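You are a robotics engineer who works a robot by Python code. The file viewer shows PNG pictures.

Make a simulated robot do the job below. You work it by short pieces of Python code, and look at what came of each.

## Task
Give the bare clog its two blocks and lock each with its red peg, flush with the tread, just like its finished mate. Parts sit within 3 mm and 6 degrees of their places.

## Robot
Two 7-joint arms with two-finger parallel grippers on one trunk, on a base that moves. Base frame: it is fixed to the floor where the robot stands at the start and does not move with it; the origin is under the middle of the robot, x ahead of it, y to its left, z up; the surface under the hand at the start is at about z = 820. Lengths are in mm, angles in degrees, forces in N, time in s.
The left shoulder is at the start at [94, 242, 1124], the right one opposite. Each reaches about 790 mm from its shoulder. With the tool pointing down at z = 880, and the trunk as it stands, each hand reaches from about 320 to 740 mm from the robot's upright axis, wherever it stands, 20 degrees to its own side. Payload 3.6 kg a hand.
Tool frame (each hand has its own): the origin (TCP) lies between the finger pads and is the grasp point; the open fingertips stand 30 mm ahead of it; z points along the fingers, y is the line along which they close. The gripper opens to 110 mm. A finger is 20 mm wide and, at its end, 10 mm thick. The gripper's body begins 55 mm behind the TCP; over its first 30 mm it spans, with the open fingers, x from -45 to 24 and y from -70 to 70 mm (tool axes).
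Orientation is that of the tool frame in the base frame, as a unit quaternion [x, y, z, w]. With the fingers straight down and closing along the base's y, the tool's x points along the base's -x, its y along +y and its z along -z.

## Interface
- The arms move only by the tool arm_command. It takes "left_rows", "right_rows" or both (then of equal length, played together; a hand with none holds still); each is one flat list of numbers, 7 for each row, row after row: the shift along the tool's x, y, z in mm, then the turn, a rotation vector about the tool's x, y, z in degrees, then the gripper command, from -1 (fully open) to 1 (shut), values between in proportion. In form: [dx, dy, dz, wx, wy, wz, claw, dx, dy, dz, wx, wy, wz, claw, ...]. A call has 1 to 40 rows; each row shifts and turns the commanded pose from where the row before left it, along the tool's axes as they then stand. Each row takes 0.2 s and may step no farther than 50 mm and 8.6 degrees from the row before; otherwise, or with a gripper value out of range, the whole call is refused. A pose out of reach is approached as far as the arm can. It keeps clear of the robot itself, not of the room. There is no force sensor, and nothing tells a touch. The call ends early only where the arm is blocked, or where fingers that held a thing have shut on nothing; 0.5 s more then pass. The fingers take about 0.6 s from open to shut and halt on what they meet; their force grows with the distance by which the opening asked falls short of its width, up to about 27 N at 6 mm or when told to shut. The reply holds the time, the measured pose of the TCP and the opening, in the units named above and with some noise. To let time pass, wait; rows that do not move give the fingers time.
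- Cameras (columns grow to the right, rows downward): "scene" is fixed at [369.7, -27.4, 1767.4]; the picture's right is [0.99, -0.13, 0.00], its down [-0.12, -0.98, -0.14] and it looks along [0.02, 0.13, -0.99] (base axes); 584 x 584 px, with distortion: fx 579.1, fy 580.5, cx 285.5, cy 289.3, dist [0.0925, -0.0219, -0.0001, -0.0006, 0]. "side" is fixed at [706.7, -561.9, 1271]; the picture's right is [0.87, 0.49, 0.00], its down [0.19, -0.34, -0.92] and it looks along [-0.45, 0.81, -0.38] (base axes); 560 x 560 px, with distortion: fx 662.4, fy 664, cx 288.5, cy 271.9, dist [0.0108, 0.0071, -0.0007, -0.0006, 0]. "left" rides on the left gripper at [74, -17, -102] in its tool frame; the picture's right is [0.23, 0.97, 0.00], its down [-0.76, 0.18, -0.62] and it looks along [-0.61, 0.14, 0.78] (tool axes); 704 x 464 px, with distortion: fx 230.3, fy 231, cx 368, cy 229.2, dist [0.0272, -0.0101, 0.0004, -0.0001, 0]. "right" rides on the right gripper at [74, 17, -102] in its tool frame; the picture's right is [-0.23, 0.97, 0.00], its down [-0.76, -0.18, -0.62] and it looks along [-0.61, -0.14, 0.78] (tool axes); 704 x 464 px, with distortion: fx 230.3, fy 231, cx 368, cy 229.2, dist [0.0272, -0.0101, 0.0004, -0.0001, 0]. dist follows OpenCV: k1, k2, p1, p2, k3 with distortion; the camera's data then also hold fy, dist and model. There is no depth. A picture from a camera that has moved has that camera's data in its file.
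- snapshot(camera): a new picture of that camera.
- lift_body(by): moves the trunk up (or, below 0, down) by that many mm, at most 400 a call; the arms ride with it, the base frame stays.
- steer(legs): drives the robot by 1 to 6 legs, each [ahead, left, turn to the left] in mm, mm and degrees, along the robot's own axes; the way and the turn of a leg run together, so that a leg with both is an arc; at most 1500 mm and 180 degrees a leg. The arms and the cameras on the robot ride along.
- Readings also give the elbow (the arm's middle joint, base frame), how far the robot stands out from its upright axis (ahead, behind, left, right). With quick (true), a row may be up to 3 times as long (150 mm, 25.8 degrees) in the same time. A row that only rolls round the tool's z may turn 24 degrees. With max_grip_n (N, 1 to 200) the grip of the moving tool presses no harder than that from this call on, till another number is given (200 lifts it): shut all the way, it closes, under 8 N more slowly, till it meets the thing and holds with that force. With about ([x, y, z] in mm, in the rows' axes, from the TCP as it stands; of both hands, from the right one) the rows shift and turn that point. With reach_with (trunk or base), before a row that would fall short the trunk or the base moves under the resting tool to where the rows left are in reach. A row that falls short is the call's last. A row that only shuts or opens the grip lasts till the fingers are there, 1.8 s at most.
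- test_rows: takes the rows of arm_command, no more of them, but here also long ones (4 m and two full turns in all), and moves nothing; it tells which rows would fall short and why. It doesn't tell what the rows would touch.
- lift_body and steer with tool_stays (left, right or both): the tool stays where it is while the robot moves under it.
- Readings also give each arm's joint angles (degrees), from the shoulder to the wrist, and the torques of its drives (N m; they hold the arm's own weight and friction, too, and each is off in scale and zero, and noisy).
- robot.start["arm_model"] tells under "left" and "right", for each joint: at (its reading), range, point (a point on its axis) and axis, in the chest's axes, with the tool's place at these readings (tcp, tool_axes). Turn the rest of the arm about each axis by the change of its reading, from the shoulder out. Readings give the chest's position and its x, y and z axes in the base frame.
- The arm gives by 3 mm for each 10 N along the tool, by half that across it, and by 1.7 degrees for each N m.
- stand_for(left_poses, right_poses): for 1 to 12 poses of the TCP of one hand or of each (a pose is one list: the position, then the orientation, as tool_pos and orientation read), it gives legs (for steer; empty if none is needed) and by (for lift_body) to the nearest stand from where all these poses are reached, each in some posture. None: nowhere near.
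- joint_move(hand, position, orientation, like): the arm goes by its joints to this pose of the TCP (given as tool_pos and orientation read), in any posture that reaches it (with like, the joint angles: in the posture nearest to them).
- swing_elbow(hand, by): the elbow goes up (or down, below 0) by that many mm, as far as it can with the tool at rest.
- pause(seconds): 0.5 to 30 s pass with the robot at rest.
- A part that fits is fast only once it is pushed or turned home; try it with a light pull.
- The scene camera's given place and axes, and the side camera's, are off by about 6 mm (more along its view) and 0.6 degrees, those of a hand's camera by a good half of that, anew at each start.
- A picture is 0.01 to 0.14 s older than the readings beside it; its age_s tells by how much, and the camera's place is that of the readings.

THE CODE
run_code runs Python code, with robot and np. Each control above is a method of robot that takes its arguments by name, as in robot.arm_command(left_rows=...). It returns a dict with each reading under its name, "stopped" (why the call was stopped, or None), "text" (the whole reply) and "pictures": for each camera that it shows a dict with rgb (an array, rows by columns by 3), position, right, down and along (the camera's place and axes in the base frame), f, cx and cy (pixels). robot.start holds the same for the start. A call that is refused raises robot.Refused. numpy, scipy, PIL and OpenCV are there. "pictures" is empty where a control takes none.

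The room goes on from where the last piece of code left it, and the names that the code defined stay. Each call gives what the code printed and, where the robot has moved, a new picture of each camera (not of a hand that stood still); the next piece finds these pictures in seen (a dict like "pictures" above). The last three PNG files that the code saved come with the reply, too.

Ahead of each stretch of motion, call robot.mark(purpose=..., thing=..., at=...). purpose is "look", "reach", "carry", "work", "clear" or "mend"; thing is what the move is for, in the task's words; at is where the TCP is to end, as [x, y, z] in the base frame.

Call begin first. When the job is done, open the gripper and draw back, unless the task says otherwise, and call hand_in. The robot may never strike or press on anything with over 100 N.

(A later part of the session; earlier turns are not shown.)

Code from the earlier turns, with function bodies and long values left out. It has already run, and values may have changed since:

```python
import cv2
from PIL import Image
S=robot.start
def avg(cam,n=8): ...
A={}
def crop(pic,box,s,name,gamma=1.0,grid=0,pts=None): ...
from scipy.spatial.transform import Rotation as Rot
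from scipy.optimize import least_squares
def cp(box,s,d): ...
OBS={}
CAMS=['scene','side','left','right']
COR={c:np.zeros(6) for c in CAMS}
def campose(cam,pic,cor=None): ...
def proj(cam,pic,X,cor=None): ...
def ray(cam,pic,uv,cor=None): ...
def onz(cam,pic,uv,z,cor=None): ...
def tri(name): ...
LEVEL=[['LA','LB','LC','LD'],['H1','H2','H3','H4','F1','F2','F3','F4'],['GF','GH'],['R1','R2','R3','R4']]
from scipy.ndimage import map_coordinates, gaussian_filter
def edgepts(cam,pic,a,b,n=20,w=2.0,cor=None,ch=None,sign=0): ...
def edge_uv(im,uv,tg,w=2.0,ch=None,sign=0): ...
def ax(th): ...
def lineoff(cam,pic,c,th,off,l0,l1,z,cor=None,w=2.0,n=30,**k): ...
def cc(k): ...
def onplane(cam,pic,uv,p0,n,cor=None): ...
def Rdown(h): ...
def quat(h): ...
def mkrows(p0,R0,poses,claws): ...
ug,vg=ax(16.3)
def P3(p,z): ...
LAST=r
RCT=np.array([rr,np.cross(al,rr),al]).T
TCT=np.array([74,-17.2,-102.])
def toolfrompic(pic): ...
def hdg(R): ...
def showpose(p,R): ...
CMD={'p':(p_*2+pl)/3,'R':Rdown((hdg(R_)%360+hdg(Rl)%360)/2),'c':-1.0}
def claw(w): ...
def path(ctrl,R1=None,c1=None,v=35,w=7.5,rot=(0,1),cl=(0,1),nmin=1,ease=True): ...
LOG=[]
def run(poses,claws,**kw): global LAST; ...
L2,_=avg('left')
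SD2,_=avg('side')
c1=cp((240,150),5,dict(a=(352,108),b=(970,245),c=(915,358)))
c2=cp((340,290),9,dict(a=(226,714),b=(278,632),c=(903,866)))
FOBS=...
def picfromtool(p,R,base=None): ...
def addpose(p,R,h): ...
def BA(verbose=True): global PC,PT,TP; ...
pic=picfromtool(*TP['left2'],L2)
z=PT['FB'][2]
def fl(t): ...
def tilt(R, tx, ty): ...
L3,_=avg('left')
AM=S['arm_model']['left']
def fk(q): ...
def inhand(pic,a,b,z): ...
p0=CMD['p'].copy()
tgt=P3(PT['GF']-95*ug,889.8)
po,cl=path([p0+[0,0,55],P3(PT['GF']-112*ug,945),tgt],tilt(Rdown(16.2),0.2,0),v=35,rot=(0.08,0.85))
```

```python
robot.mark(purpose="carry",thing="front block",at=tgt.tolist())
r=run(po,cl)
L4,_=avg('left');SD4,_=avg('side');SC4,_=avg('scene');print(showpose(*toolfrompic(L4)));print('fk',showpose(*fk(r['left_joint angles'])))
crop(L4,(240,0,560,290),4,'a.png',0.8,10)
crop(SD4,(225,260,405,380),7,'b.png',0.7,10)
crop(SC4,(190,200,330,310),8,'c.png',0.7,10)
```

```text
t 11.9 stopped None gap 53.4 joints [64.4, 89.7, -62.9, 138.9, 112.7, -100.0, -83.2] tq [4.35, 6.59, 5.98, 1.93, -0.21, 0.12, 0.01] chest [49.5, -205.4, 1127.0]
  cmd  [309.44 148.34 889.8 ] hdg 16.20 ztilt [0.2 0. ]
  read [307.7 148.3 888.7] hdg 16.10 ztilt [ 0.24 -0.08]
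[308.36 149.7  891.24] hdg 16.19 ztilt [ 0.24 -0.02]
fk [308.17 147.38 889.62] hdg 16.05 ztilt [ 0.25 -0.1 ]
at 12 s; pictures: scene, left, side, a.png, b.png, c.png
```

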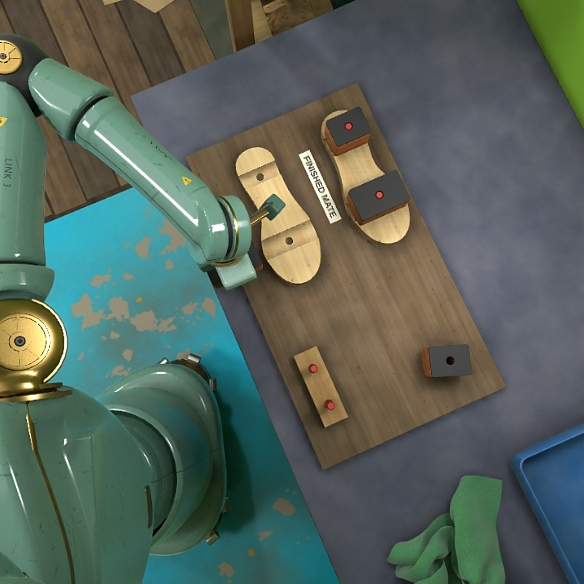

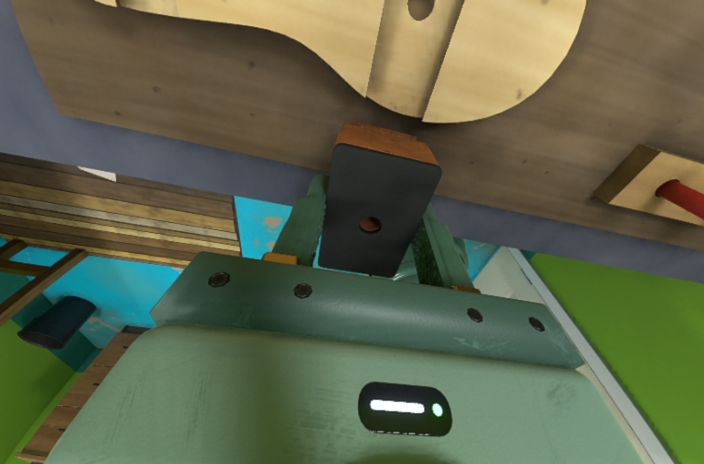

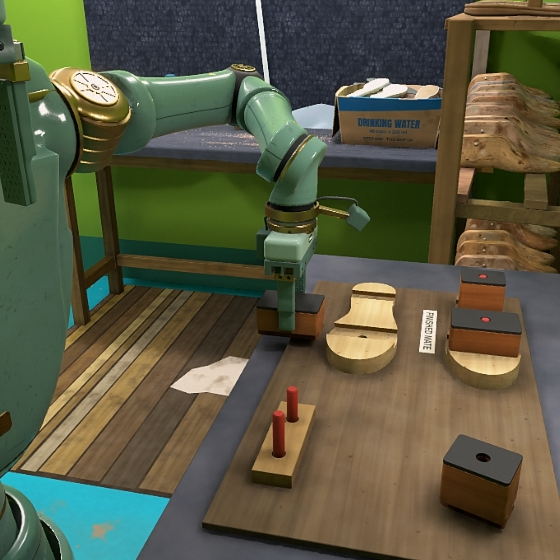

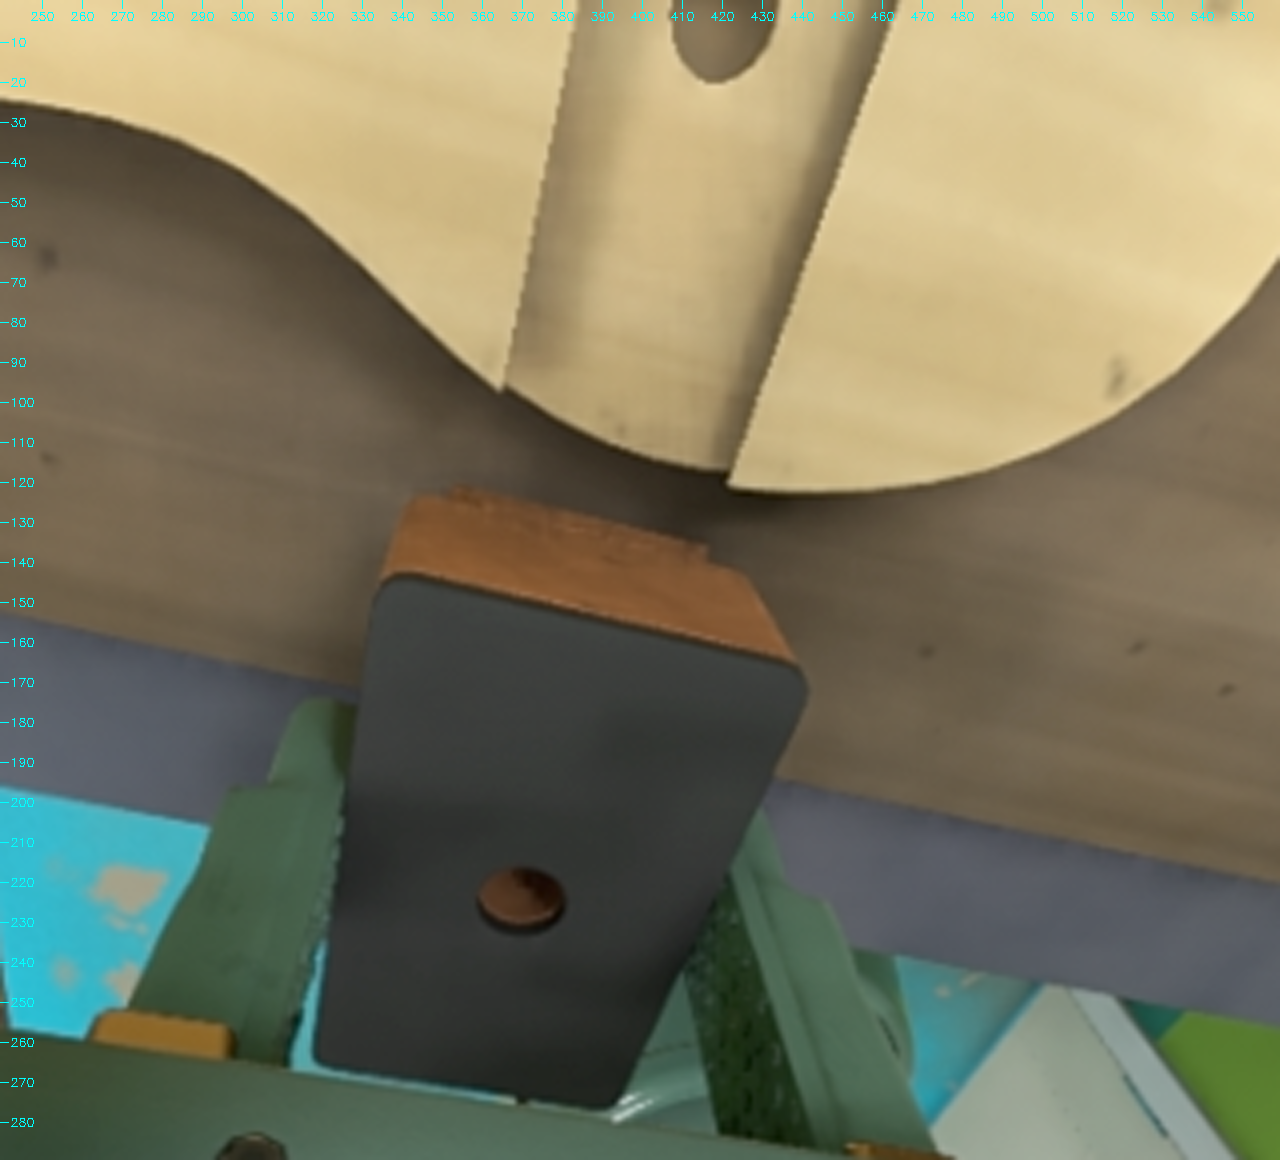

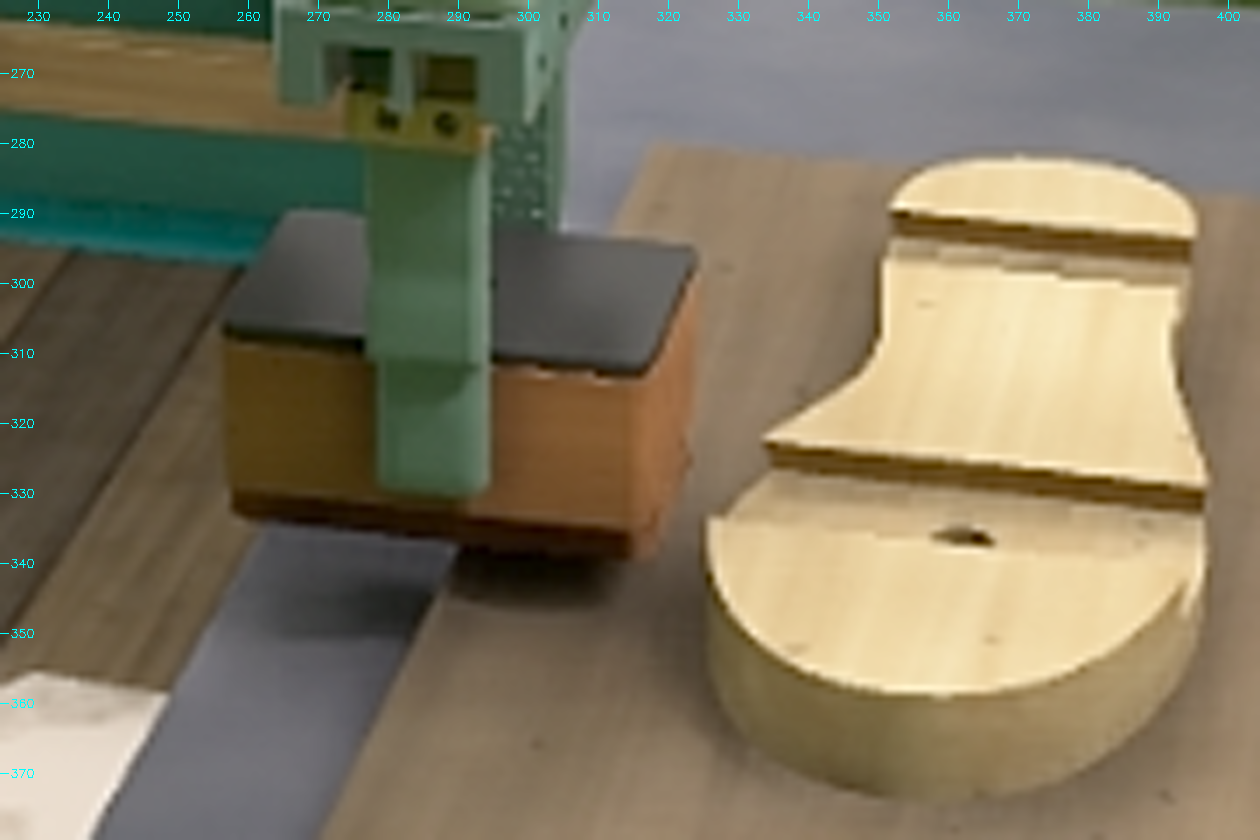

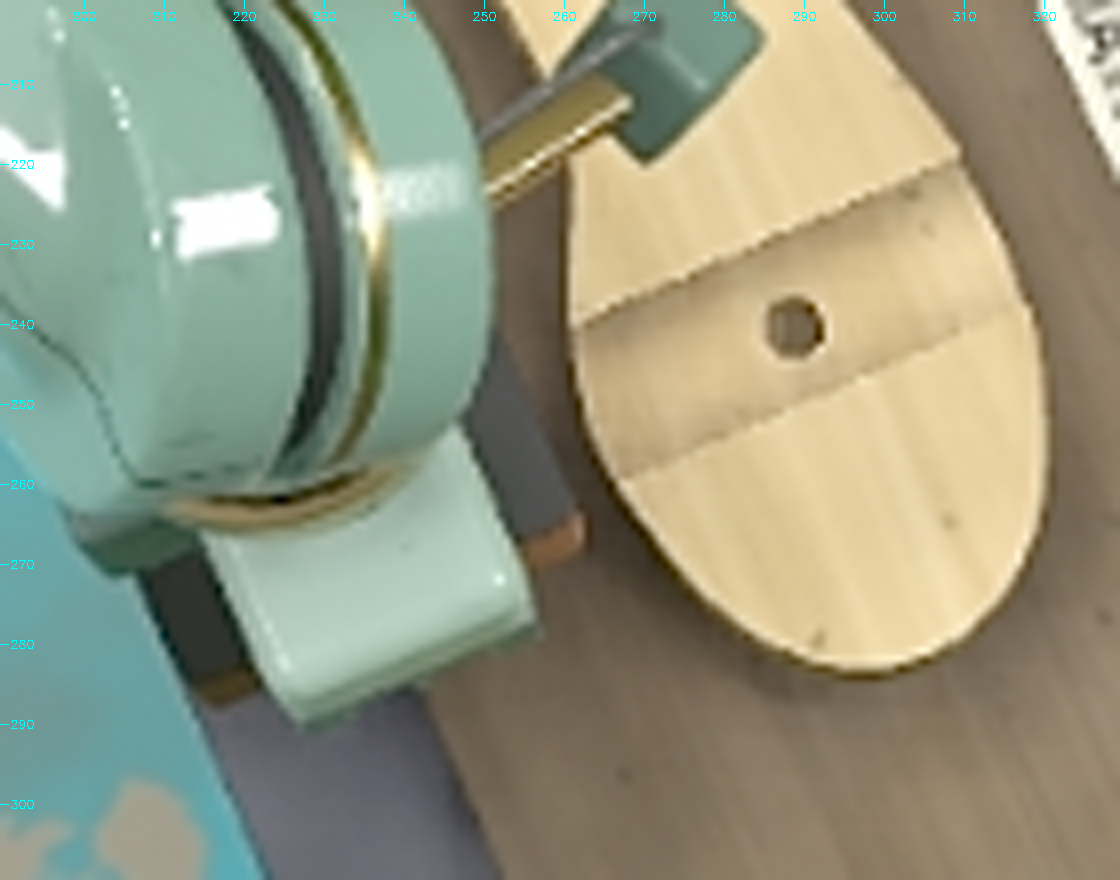

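```python
Rt=tilt(Rdown(0),0.21,-0.13)
q=picfromtool(np.zeros(3),Rt,L4)
for z in(-36.5,-37.5,-38.5):
    print('groove',z,[fl(lineoff('left',q,[55,0],0,k*17,3,42,z,w=4)) for k in(1,-1)])
d=cp((290,110),6,dict(tl=(378,66),tr=(762,161),bl=(308,84),br=(822,205),hole=(482,692)))
print('tenon',onz('left',q,[d['tl'],d['tr']],-46).round(2),'hole',onz('left',q,d['hole'],-2).round(2))
inhand(L4,42,27,-2)
d=cp((240,0),4,dict(F1=(502,392),F3=(727,487)));print('corners',onz('left',q,[d['F1'],d['F3']],-37.5).round(2), [( ((PT[n]-PT['GF'])@ug).round(2),((PT[n]-PT['GF'])@vg).round(2)) for n in('F1','F3')])
# side camera: held block against the mate's block on the same line
c=PT['GF']-96*ug
print('held far top edge',fl(lineoff('side',SD4,c,16.3,27,18,36,887.7,w=1.5)),fl(lineoff('side',SD4,c,16.3,27,-37,-28,887.7,w=1.5)))
def prof(pic,c,v,l0,l1,zs,cam='side'):
    out=[]
    for z in zs:
        X=P3(c,z)+v*vg+np.linspace(l0,l1,40)[:,None]*ug;uv=proj(cam,pic,X)
        out.append([map_coordinates(pic['fl'][...,k],[uv[:,1],uv[:,0]],order=1).mean() for k in range(3)])
    return np.array(out)
from scipy.signal import find_peaks
from scipy.ndimage import gaussian_filter1d
def zedges(pic,c,v,l0,l1,z0,z1):
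    zs=np.arange(z0,z1,0.05);p=prof(pic,c,v,l0,l1,zs);g=np.linalg.norm(gaussian_filter1d(p,10,axis=0,order=1),axis=1)
    i,_=find_peaks(g,prominence=0.25);return [(round(float(zs[k]),2),round(float(g[k]),1)) for k in i]
cm=PT['GF']+154.2*ug
print('held near',zedges(SD4,c,-27,18,36,835,892),zedges(SD4,c,-27,-36,-16,835,892))
print('mate near',zedges(SD4,cm,-27,0,36,845,892),zedges(SD4,cm,-27,-36,0,845,892))
print('held far',zedges(SD4,c,27,18,36,883,892),zedges(SD4,c,27,-37,-28,883,892))
print('mate far',zedges(SD4,cm,27,0,15,883,892),zedges(SD4,cm,27,-30,0,883,892))
print('groove far lip',zedges(SD4,PT['GF'],17,-38,0,840,856),zedges(SD4,PT['GF'],17,0,38,840,856))
print('MF off',(PT['MF']-PT['GF'])@vg,(PT['MH']-PT['GH'])@vg,(PT['MF']-PT['GF'])@ug)
```

```text
groove -36.5 [(16.38, 0.22, 0.05, 24.0), (-16.75, 0.1, 0.04, 29.0)]
groove -37.5 [(16.36, 0.24, 0.05, 24.0), (-17.03, 0.13, 0.05, 30.0)]
groove -38.5 [(16.32, 0.23, 0.06, 24.0), (-17.28, 0.1, 0.05, 30.0)]
tenon [[ 39.91  20.59 -46.  ]
 [ 40.16 -19.71 -46.  ]] hole [[-0.77  0.48 -2.  ]]
[(26.69, 0.34, 0.14, 25.0), (-26.03, -0.02, 0.16, 25.0)] [(41.69, 90.14, 0.08, 28.0), (-41.05, 90.26, 0.03, 29.0)]
corners [[ 54.49  16.23 -37.5 ]
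 [ 50.45 -17.1  -37.5 ]] [(np.float64(-41.77), np.float64(16.36)), (np.float64(-45.77), np.float64(-16.62))]
held far top edge (27.19, 16.16, 0.38, 30.0) (20.5, 5.31, 0.32, 30.0)
held near [(835.95, 0.4), (853.0, 1.5), (882.75, 0.7), (884.7, 2.2), (887.6, 1.1)] [(846.25, 1.4), (852.7, 0.8), (884.05, 0.8), (887.8, 1.2)]
mate near [(846.9, 0.5), (852.7, 4.2), (855.3, 0.4), (884.45, 2.4), (887.65, 2.0)] [(846.9, 0.4), (852.65, 3.8), (855.5, 0.3), (884.65, 2.2), (887.6, 2.1)]
held far [(887.75, 1.5)] [(887.75, 1.1)]
mate far [(887.75, 0.7)] [(887.7, 0.7)]
groove far lip [(840.85, 0.6), (845.65, 2.4), (851.75, 5.3)] [(841.05, 0.6), (845.7, 3.1), (851.85, 6.4), (854.45, 0.4)]
MF off 0.1335788264042667 0.10472808622177093 154.25779969145734
at 12 s; pictures: none, as the robot has not moved
```

```python
def check_front(U):
    global Lc,SDc,SCc
    Lc,_=avg('left',4);SDc,_=avg('side',6);SCc,_=avg('scene',4)
    p,R=fk(LAST['left_joint angles']);print('fk',showpose(p,R),'u,v',((p-PT['GF'])@ug).round(2),((p-PT['GF'])@vg).round(2))
    q=picfromtool(np.zeros(3),Rt,Lc)
    x0=max(-U-38,50)-55;x1=min(-U+40,97)-55
    if x1>x0+8:print('groove',[fl(lineoff('left',q,[55,0],0,k*16.8,x0,x1,-38.2,w=4)) for k in(1,-1)])
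    inhand(Lc,42,27,-2)
    c=PT['GF']+U*ug
    print('near',zedges(SDc,c,-27,18,36,850,892),zedges(SDc,c,-27,-36,-16,850,892),'far',zedges(SDc,c,27,18,36,885,892),zedges(SDc,c,27,-37,-28,885,892))
    clogshift()
def clogshift():
    for nm,cam,a,b,box in(('scene heel','scene',A['scene'],SCc,(230,140,282,186)),('scene toe','scene',A['scene'],SCc,(282,268,326,290)),('side toe','side',SD4,SDc,(322,350,402,378))):
        g=lambda p:cv2.cvtColor(p['fl'][box[1]:box[3],box[0]:box[2]].astype(np.float32),cv2.COLOR_RGB2GRAY)
        try:
            c_,W=cv2.findTransformECC(g(a),g(b),np.eye(2,3,dtype=np.float32),cv2.MOTION_TRANSLATION,(3,100,1e-5),None,3);print('  ',nm,'shift px',W[:,2].round(2),round(c_,3))
        except Exception as e:print('  ',nm,'no match')
tgt=CMD['p']+7*ug-0.75*vg+[0,0,1.1]
robot.mark(purpose="carry",thing="front block",at=tgt.tolist())
r=run(*path([tgt],v=4))
check_front(-89.5)
crop(Lc,(300,60,480,200),6,'a.png',0.7,10)
```

```text
t 12.7 stopped None gap 53.4 joints [64.7, 88.5, -62.4, 137.4, 113.5, -101.3, -83.1] tq [4.36, 6.22, 6.13, 1.54, -0.27, 0.01, 0.12] chest [49.5, -205.4, 1127.0]
  cmd  [316.37 149.58 890.9 ] hdg 16.20 ztilt [0.2 0. ]
  read [314.8 148.8 891. ] hdg 16.21 ztilt [ 0.24 -0.08]
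fk [315.75 148.73 890.59] hdg 16.12 ztilt [0.25 0.02] u,v -88.83 -1.39
groove [(17.48, 0.05, 0.05, 24.0), (-15.78, 0.08, 0.04, 30.0)]
[(26.71, 0.38, 0.14, 25.0), (-26.01, -0.02, 0.15, 26.0)] [(41.68, 90.12, 0.09, 28.0), (-41.05, 90.27, 0.02, 26.0)]
near [(854.0, 1.5), (883.8, 0.9), (885.7, 2.4), (888.5, 1.1)] [(853.6, 0.8), (884.95, 0.8), (888.75, 1.2)] far [(889.0, 1.4)] [(888.8, 1.4)]
   scene heel shift px [-0.01  0.  ] 0.998
   scene toe shift px [-0.07  0.2 ] 0.99
   side toe shift px [-0.04  0.01] 0.998
at 13 s; pictures: scene, left, side, a.png
```

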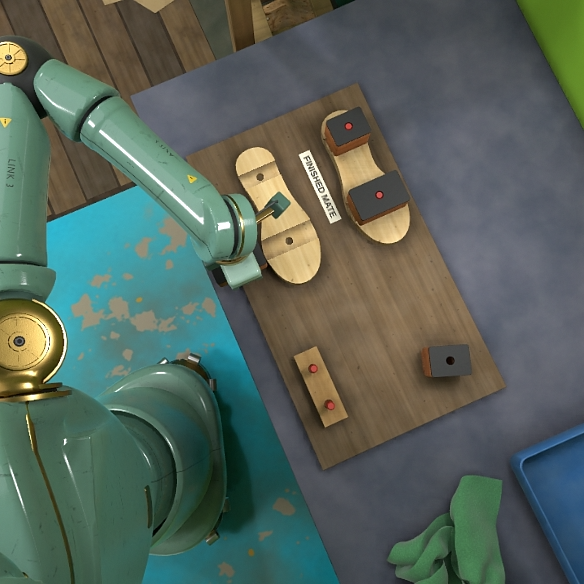

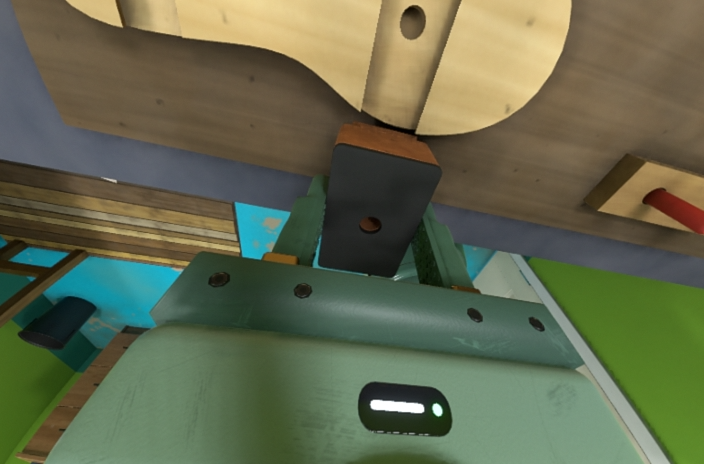

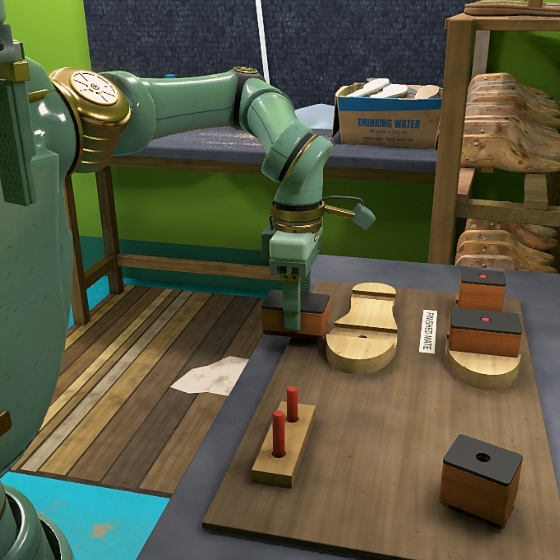

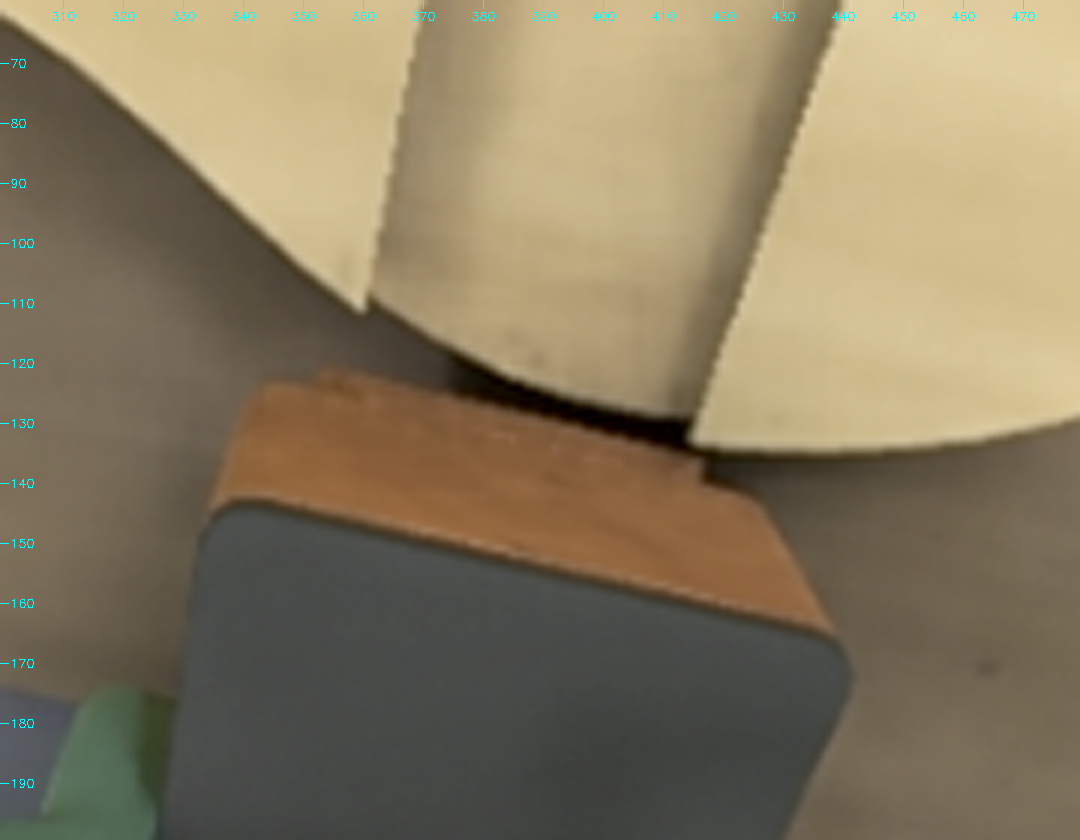

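```python
d0=0.4*vg+[0,0,-0.5]
tgt=CMD['p']+32*ug+d0
robot.mark(purpose="work",thing="front block",at=tgt.tolist())
r=run(*path([CMD['p']+2*ug+d0,CMD['p']+6*ug+d0,tgt],v=6))
check_front(-57.5)
crop(Lc,(300,40,480,200),6,'a.png',0.7,10)
```

```text
t 14.5 stopped None gap 53.4 joints [65.5, 84.2, -61.3, 130.4, 115.2, -104.4, -85.2] tq [5.53, 6.59, 6.49, 1.0, -0.17, 0.1, 0.03] chest [49.5, -205.4, 1127.0]
  cmd  [346.97 158.95 890.4 ] hdg 16.20 ztilt [0.2 0. ]
  read [346.7 157.  888.8] hdg 16.10 ztilt [ 0.24 -0.08]
fk [347.07 157.42 889.45] hdg 16.13 ztilt [ 0.2  -0.05] u,v -56.34 -1.84
groove [(17.36, 0.59, 0.08, 26.0), (-16.16, 0.52, 0.05, 30.0)]
[(26.75, 0.11, 0.2, 24.0), (-26.03, 0.02, 0.09, 25.0)] [(41.7, 89.98, 0.11, 29.0), (-41.05, 90.26, 0.02, 26.0)]
near [(852.2, 2.7), (884.35, 1.9), (887.15, 1.1)] [(852.0, 0.7), (883.8, 0.8), (887.15, 1.6)] far [(887.25, 1.0)] [(887.35, 2.0)]
   scene heel shift px [0.18 0.02] 0.94
   scene toe shift px [0.85 0.17] 0.972
   side toe shift px [0.63 0.31] 0.987
at 15 s; pictures: scene, left, side, a.png
```

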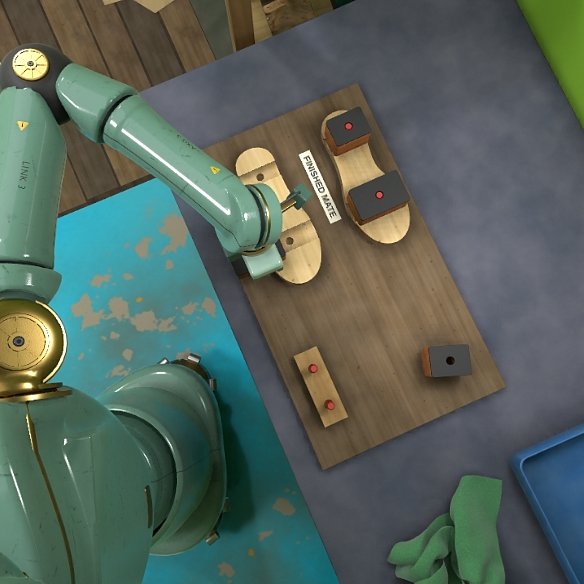

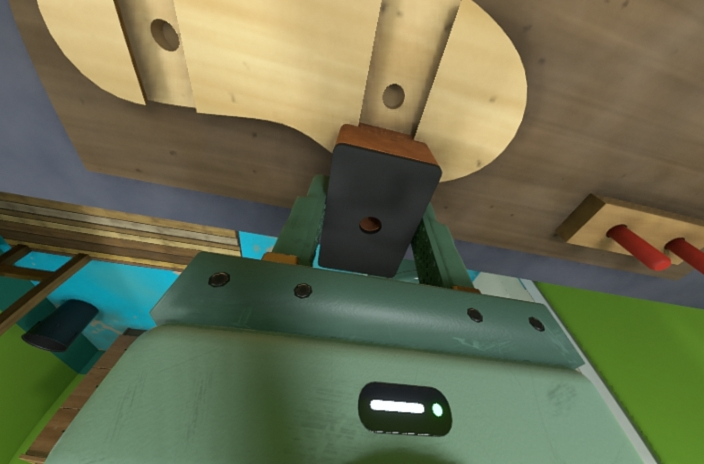

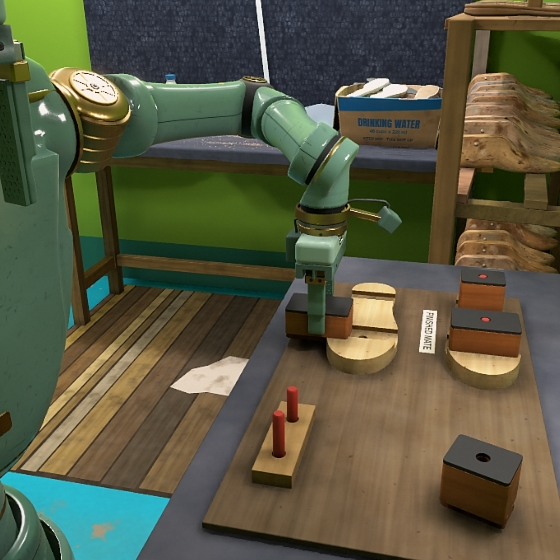

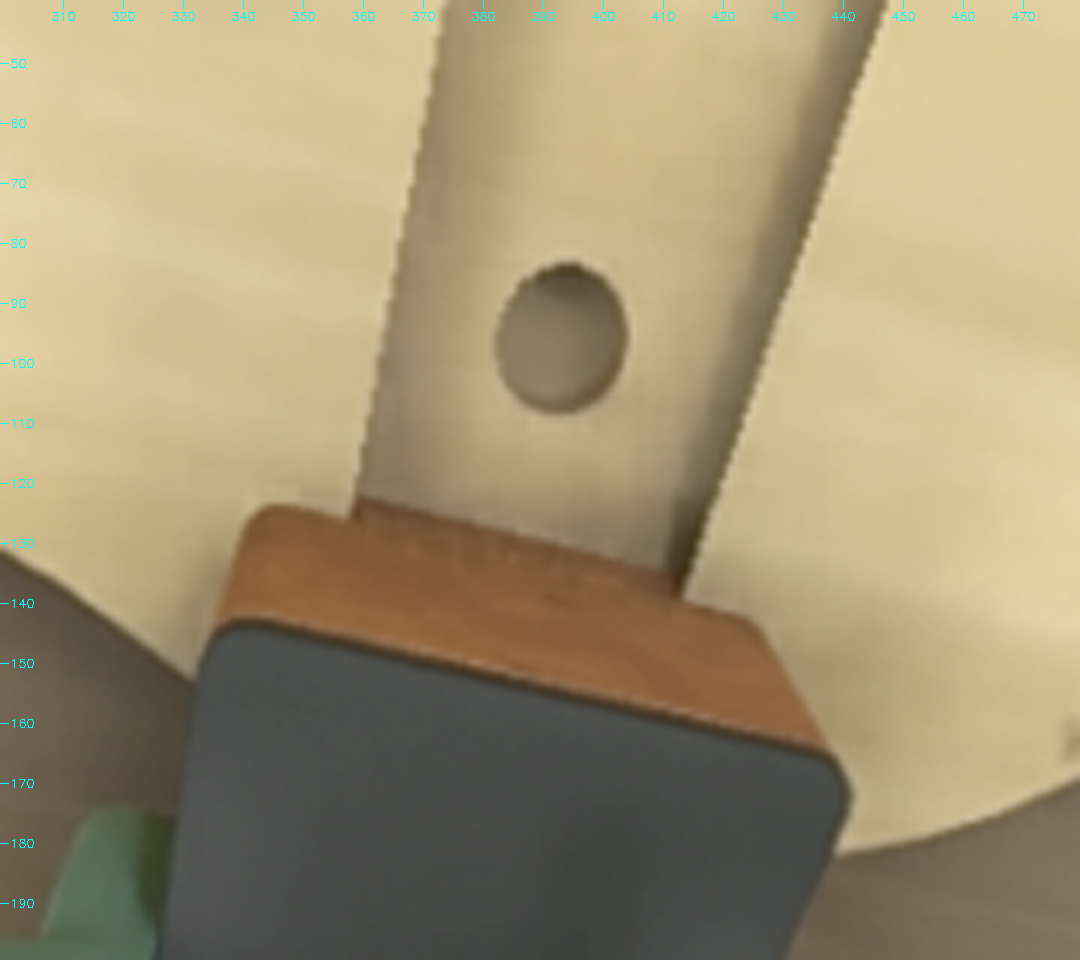

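```python
def circ(cam,pic,c,rad,w=3,cor=None,ang=(0,360),fix=False,it=3,**k):
    c=np.array(c,float);im=pic['fl']
    for _ in range(it):
        a=np.radians(np.linspace(ang[0],ang[1],48,endpoint=False));D=np.c_[np.cos(a),np.sin(a),0*a];T=np.c_[-np.sin(a),np.cos(a),0*a]
        uv=proj(cam,pic,c+rad*D,cor);tg=proj(cam,pic,c+rad*D+0.01*T,cor)-uv;tg/=np.linalg.norm(tg,axis=1)[:,None]
        e=edge_uv(im,uv,tg,w,**k);X=onz(cam,pic,e,c[2],cor)[:,:2]
        s=least_squares(lambda p:np.linalg.norm(X-p[:2],axis=1)-(rad if fix else p[2]),[c[0],c[1],rad],loss='cauchy',f_scale=0.15)
        c[:2]=s.x[:2];rad=rad if fix else s.x[2];w=max(1.5,w*0.6)
    return c,round(float(rad),2),round(float(np.median(np.abs(s.fun))),2),len(X)
L5=Lc
q=picfromtool(np.zeros(3),Rt,L5)
gf=circ('left',q,onz('left',q,[393,96],-46.5)[0],6.5);gh=circ('left',q,onz('left',q,[165,35],-46.5)[0],6.5);bh=circ('left',q,[-0.8,0.5,-2],6.3)
print(gf,gh,bh,np.linalg.norm(gf[0]-gh[0]))
print('heel groove',[fl(lineoff('left',q,gh[0],0,k*12.8,-25,12,-37.6,w=4)) for k in(1,-1)])
def ortho(cam,pic,z,x0,x1,y0,y1,s=5,c=(0,0),th=0,cor=None):
    u,v=ax(th);xs=np.arange(x0,x1,1/s);ys=np.arange(y1,y0,-1/s)
    X=P3(c,z)+xs[None,:,None]*u+ys[:,None,None]*v;uv=proj(cam,pic,X.reshape(-1,3),cor).reshape(len(ys),len(xs),2).astype(np.float32)
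    return cv2.remap(pic['rgb'],uv[...,0],uv[...,1],cv2.INTER_CUBIC)
Image.fromarray(ortho('left',q,-37.6,-10,110,-80,170,5)).save('a.png')
crop(L5,(345,205,395,245),20,'b.png',0.6,5,proj('left',q,bh[0]+bh[1]*np.array([ax(a)[0] for a in range(0,360,15)])))
```

```text
(array([ 57.24793434,   0.7749374 , -46.5       ]), 6.17, 0.06, 48) (array([ 56.00163113, 116.8954208 , -46.5       ]), 6.15, 0.04, 48) (array([-1.02500956,  0.40769202, -2.        ]), 6.22, 0.07, 46) 116.12717139755574
heel groove [(12.68, 0.67, 0.03, 25.0), (-12.76, 0.82, 0.09, 24.0)]
at 15 s; pictures: a.png, b.png
```

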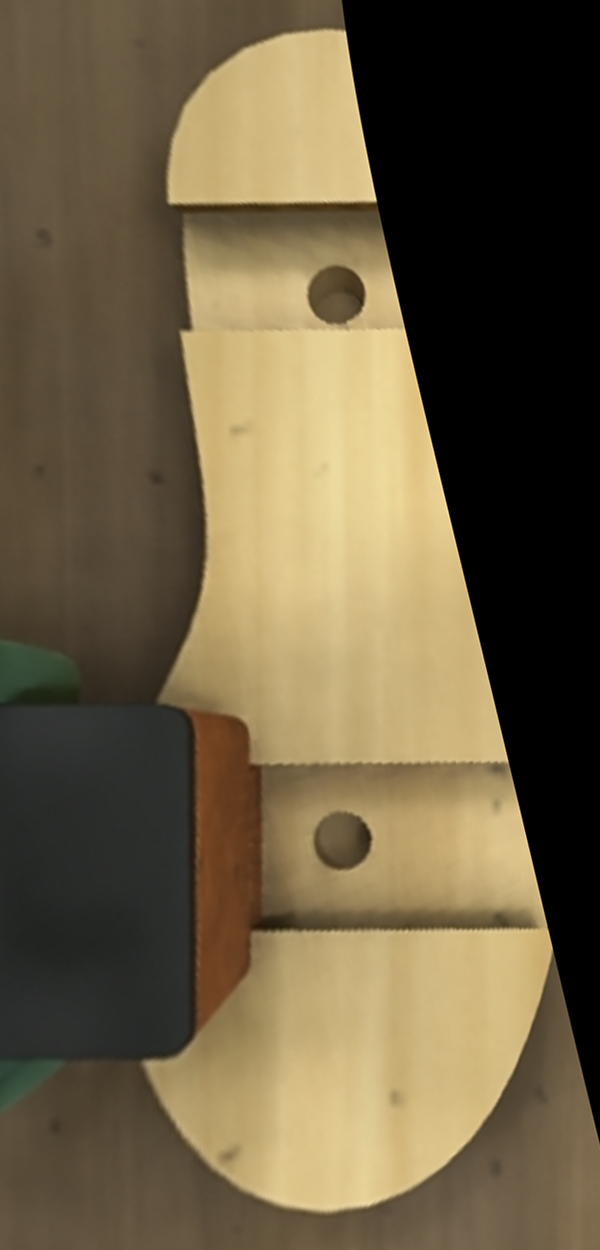

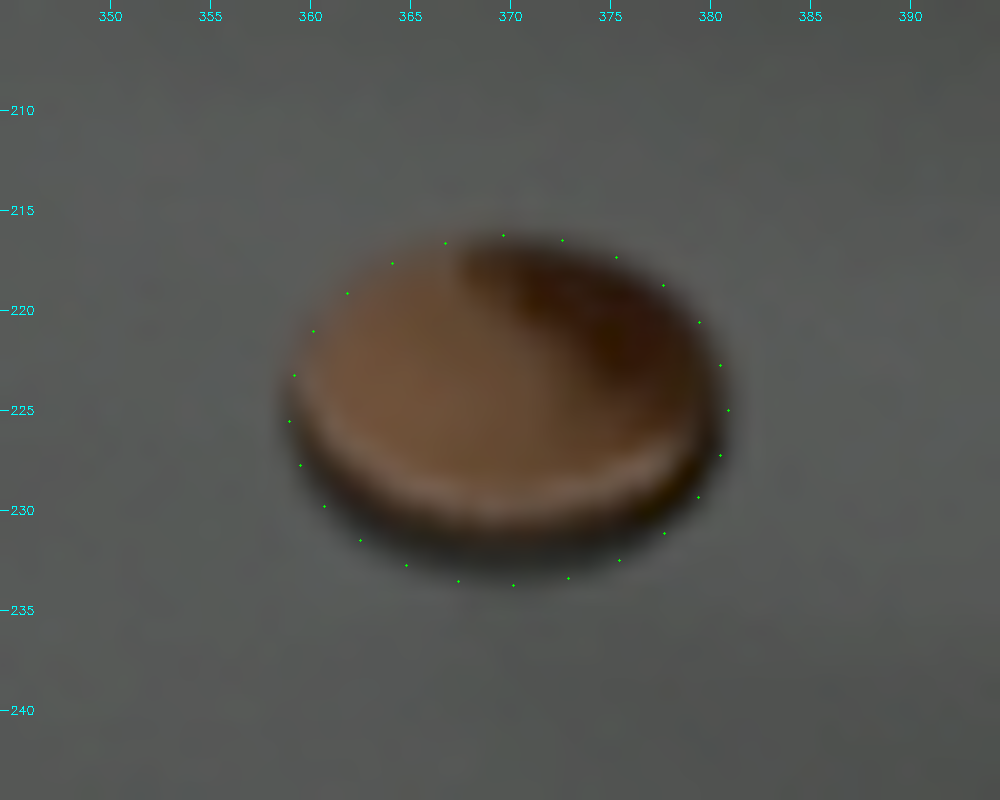

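```python
u2,v2=ax(16.75)
d0=np.array([0,0,0.7])
tgt=CMD['p']+50*u2+d0
robot.mark(purpose="work",thing="front block",at=tgt.tolist())
r=run(*path([CMD['p']+1*u2+d0,CMD['p']+5*u2+d0,tgt],tilt(Rdown(16.65),0.1,0),v=7,rot=(0,0.5)))
check_front(-7)
q=picfromtool(np.zeros(3),Rt,Lc)
gh=circ('left',q,[7,117.5,-48.5],6.3,w=4);bh=circ('left',q,[-1.8,0.3,-3.3],6.3);print(gh,bh)
print('heel groove',[fl(lineoff('left',q,gh[0],0,k*12.8,-25,25,-39.6,w=3)) for k in(1,-1)])
Image.fromarray(ortho('left',q,-39.6,-60,70,-80,175,5)).save('a.png')
```

```text
t 16.6 stopped None gap 53.4 joints [67.8, 77.7, -60.0, 118.9, 117.8, -109.7, -88.2] tq [7.39, 5.73, 7.46, 1.91, -0.3, 0.04, 0.11] chest [49.6, -205.3, 1127.0]
  cmd  [394.85 173.36 891.1 ] hdg 16.65 ztilt [ 0.1 -0. ]
  read [395.3 174.2 891.3] hdg 16.68 ztilt [ 0.03 -0.23]
fk [395.5  173.   891.91] hdg 16.77 ztilt [ 0.07 -0.17] u,v -5.48 -0.49
[(27.28, -1.19, 0.39, 29.0), (-26.03, 0.11, 0.09, 24.0)] [(42.26, 92.57, 0.79, 25.0), (-41.03, 90.22, 0.03, 29.0)]
near [(854.9, 2.6), (886.7, 2.1), (889.95, 1.1)] [(854.7, 0.8), (886.35, 1.0), (889.9, 2.1)] far [(889.9, 1.3)] [(889.6, 2.2)]
   scene heel shift px [ 9.91 -5.06] 0.487
   scene toe shift px [ 9.66 -4.71] 0.988
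   side toe shift px [13.58  0.23] 0.981
(array([  9.04050421, 116.1080662 , -48.5       ]), 6.63, 0.23, 32) (array([-1.99822637,  0.18734019, -3.3       ]), 6.32, 0.07, 48)
heel groove [(13.59, 0.59, 0.05, 26.0), (-11.8, 0.38, 0.07, 22.0)]
at 17 s; pictures: scene, left, side, a.png
```

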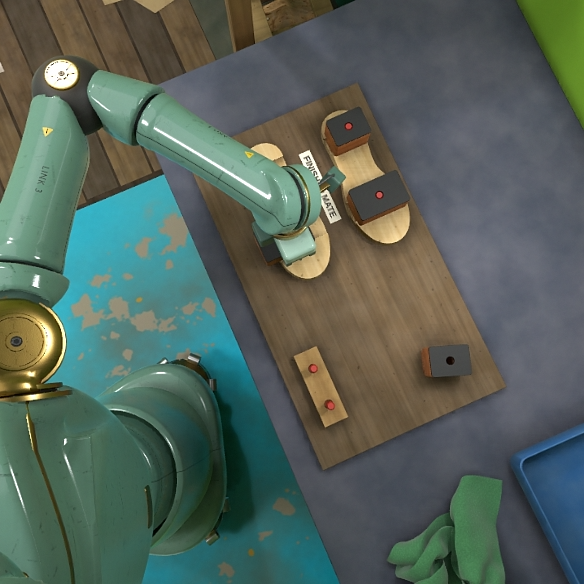

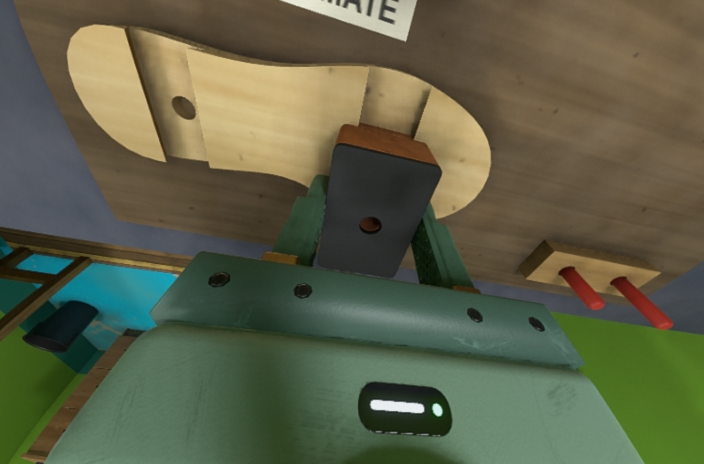

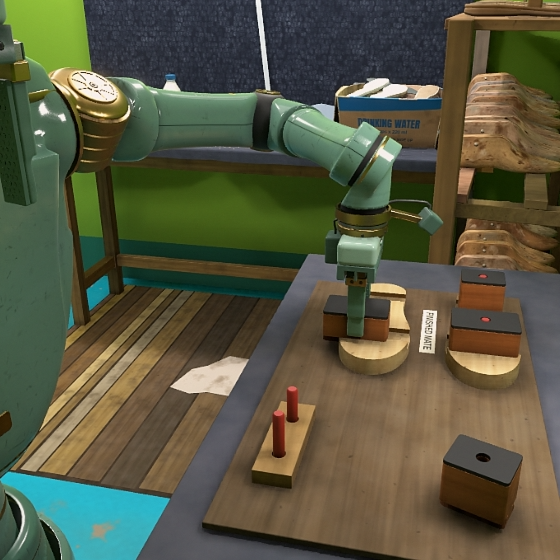

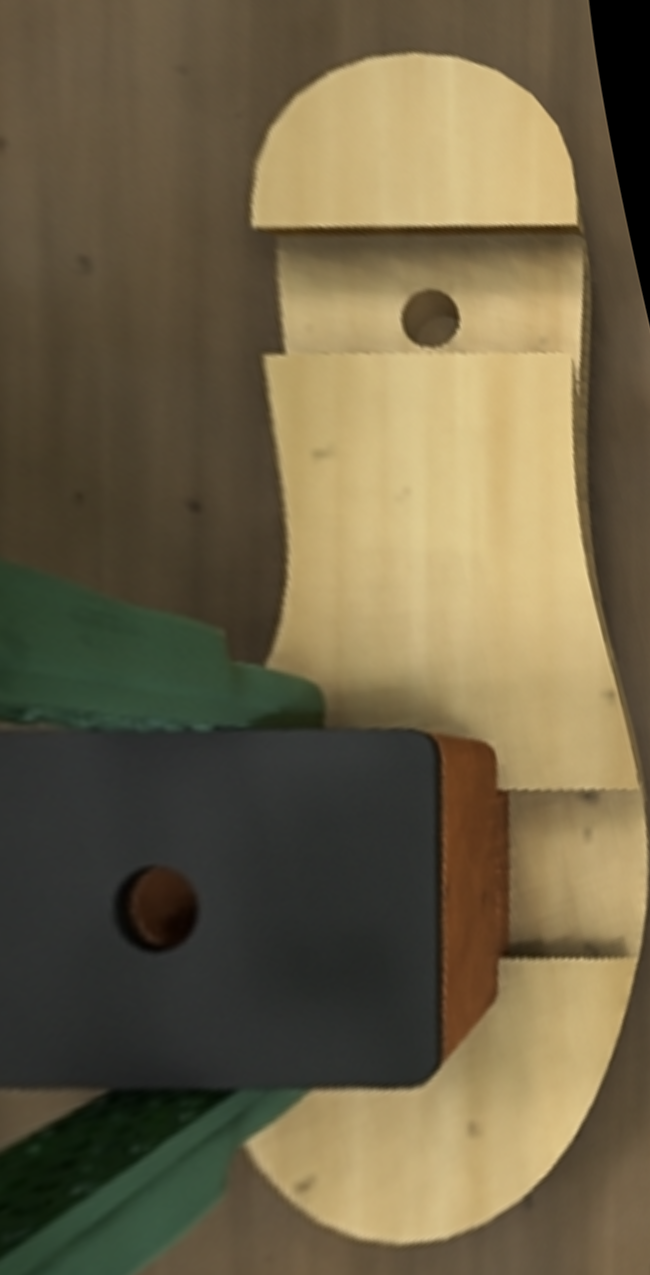

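```python
def clogrel(pic,x,zf=-48.5,verbose=True):
    p,R=fk(LAST['left_joint angles']);Rq=Rot.from_quat(LAST['left_orientation']).as_matrix();Rc=toolfrompic(pic)[1]
    Rm=Rot.from_matrix([R,Rq,Rc]).mean().as_matrix();h=hdg(Rm);Rt_=Rot.from_euler('z',-h,degrees=True).as_matrix()@Rm
    q=picfromtool(np.zeros(3),Rt_,pic)
    gh=circ('left',q,[x,117.3,zf],6.3,w=5)
    hg=[fl(lineoff('left',q,gh[0],0,k*12.8,-25,25,zf+9,w=3)) for k in(1,-1)]
    print('hdg',round(h,2),'GH',gh,'heel groove',hg)
    if x>14:print('front groove',[fl(lineoff('left',q,[50,0],0,k*16.8,-5,x-11,zf+9,w=3)) for k in(1,-1)])
    return q,gh
q,gh=clogrel(Lc,23);L6=Lc;SD6=SDc;SC6=SCc;q6=q;gh6=gh
u2,v2=ax(16.9)
d0=np.array([0,0,-1.6])
tgt=CMD['p']+11*u2+d0
robot.mark(purpose="work",thing="front block",at=tgt.tolist())
r=run(*path([CMD['p']+d0,CMD['p']+2*u2+d0,tgt],tilt(Rdown(16.85),0.1,0.1),v=3,rot=(0,0.5)))
check_front(5)
q,gh=clogrel(Lc,12)
```

```text
hdg 16.72 GH (array([ 22.77206371, 116.85343321, -48.5       ]), 6.14, 0.04, 48) heel groove [(12.66, 0.33, 0.03, 30.0), (-12.73, 0.26, 0.09, 24.0)]
front groove [(17.1, 0.23, 0.06, 29.0), (-16.56, 0.07, 0.05, 30.0)]
t 17.8 stopped None gap 53.4 joints [68.0, 76.3, -59.9, 116.8, 117.6, -110.2, -89.0] tq [7.65, 5.61, 7.23, 1.77, -0.11, 0.06, 0.15] chest [49.5, -205.3, 1127.0]
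  cmd  [405.38 176.56 889.5 ] hdg 16.85 ztilt [0.1 0.1]
  read [403.2 175.  889.8] hdg 16.68 ztilt [ 0.15 -0.21]
fk [404.51 174.37 890.2 ] hdg 16.65 ztilt [ 0.14 -0.23] u,v 3.56 -1.7
[(27.29, -1.2, 0.39, 29.0), (-26.02, 0.09, 0.09, 24.0)] [(43.05, 93.52, 1.38, 25.0), (-41.05, 90.21, 0.03, 30.0)]
near [(852.75, 3.3), (884.8, 2.0), (887.55, 1.3)] [(852.55, 2.0), (884.2, 1.1), (887.4, 2.0)] far [(887.2, 2.5)] [(887.5, 1.2)]
   scene heel no match
   scene toe shift px [10.3  -4.39] 0.923
   side toe shift px [14.21  1.7 ] 0.991
hdg 16.67 GH (array([ 13.72755007, 117.91236032, -48.5       ]), 6.21, 0.06, 48) heel groove [(12.84, 0.37, 0.02, 28.0), (-12.91, 0.33, 0.1, 25.0)]
at 18 s; pictures: scene, left, side
```

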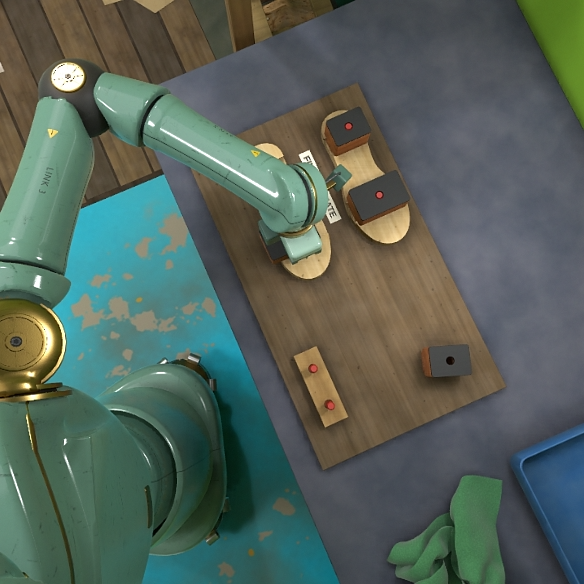

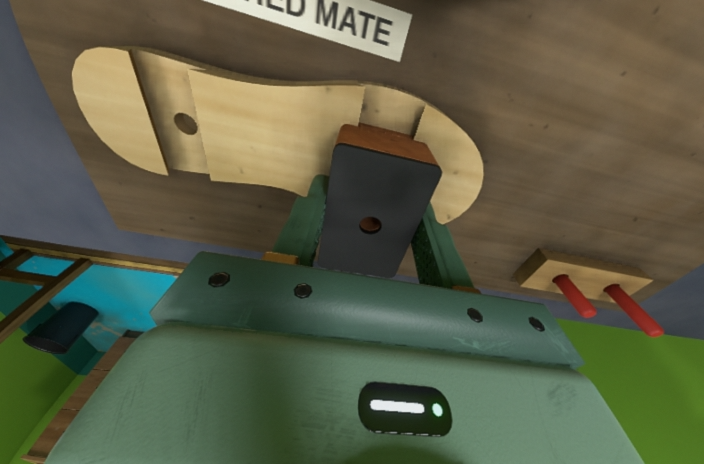

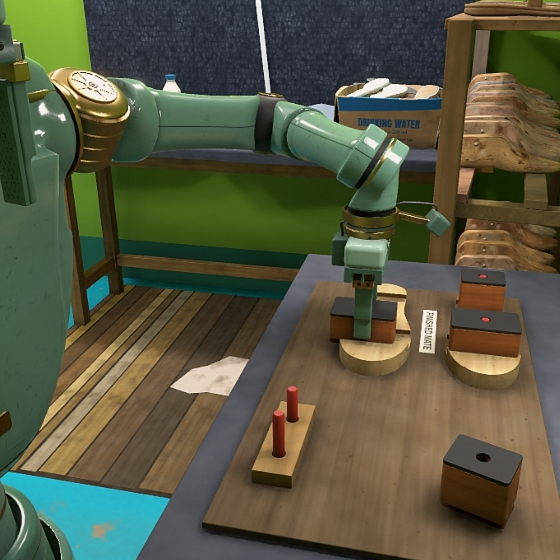

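```python
SD7=SDc
tgt=CMD['p']+16.0*u2+0.2*v2
robot.mark(purpose="work",thing="front block",at=tgt.tolist())
r=run(*path([tgt],v=4))
check_front(20)
q,gh=clogrel(Lc,-2,-48.1)
print(circ('left',q,[-1.8,0.3,-3.3],6.3))
Image.fromarray(ortho('left',q,-39.1,-60,70,-80,175,5)).save('a.png')
crop(SDc,(325,265,530,395),6,'b.png',0.7,10)
```

```text
t 19.1 stopped None gap 53.4 joints [68.9, 74.1, -59.7, 112.7, 118.0, -111.8, -90.3] tq [7.45, 5.37, 7.6, 1.43, -0.24, -0.05, 0.09] chest [49.6, -205.4, 1127.0]
  cmd  [420.63 181.4  889.5 ] hdg 16.85 ztilt [0.1 0.1]
  read [420.1 180.1 890.2] hdg 16.68 ztilt [ 0.15 -0.21]
fk [420.43 180.17 890.54] hdg 16.79 ztilt [ 0.08 -0.18] u,v 20.46 -0.59
[(27.33, -1.27, 0.38, 29.0), (-26.03, 0.09, 0.11, 26.0)] [(44.85, 89.71, 0.08, 23.0), (-41.05, 90.2, 0.03, 30.0)]
near [(853.5, 2.5), (885.5, 2.1), (888.25, 1.2)] [(853.35, 2.8), (884.65, 1.1), (888.35, 1.7)] far [(888.5, 1.8)] [(888.15, 1.0)]
   scene heel shift px [-20.31 -20.93] 0.234
   scene toe shift px [13.55 -6.04] 0.988
   side toe shift px [18.71  2.28] 0.983
hdg 16.73 GH (array([ -1.3628956 , 115.70956803, -48.1       ]), 6.29, 0.3, 34) heel groove [(14.01, 0.25, 0.03, 28.0), (-11.59, 0.42, 0.11, 29.0)]
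(array([-2.00497229,  0.17069539, -3.3       ]), 6.33, 0.06, 48)
at 19 s; pictures: scene, left, side, a.png, b.png
```

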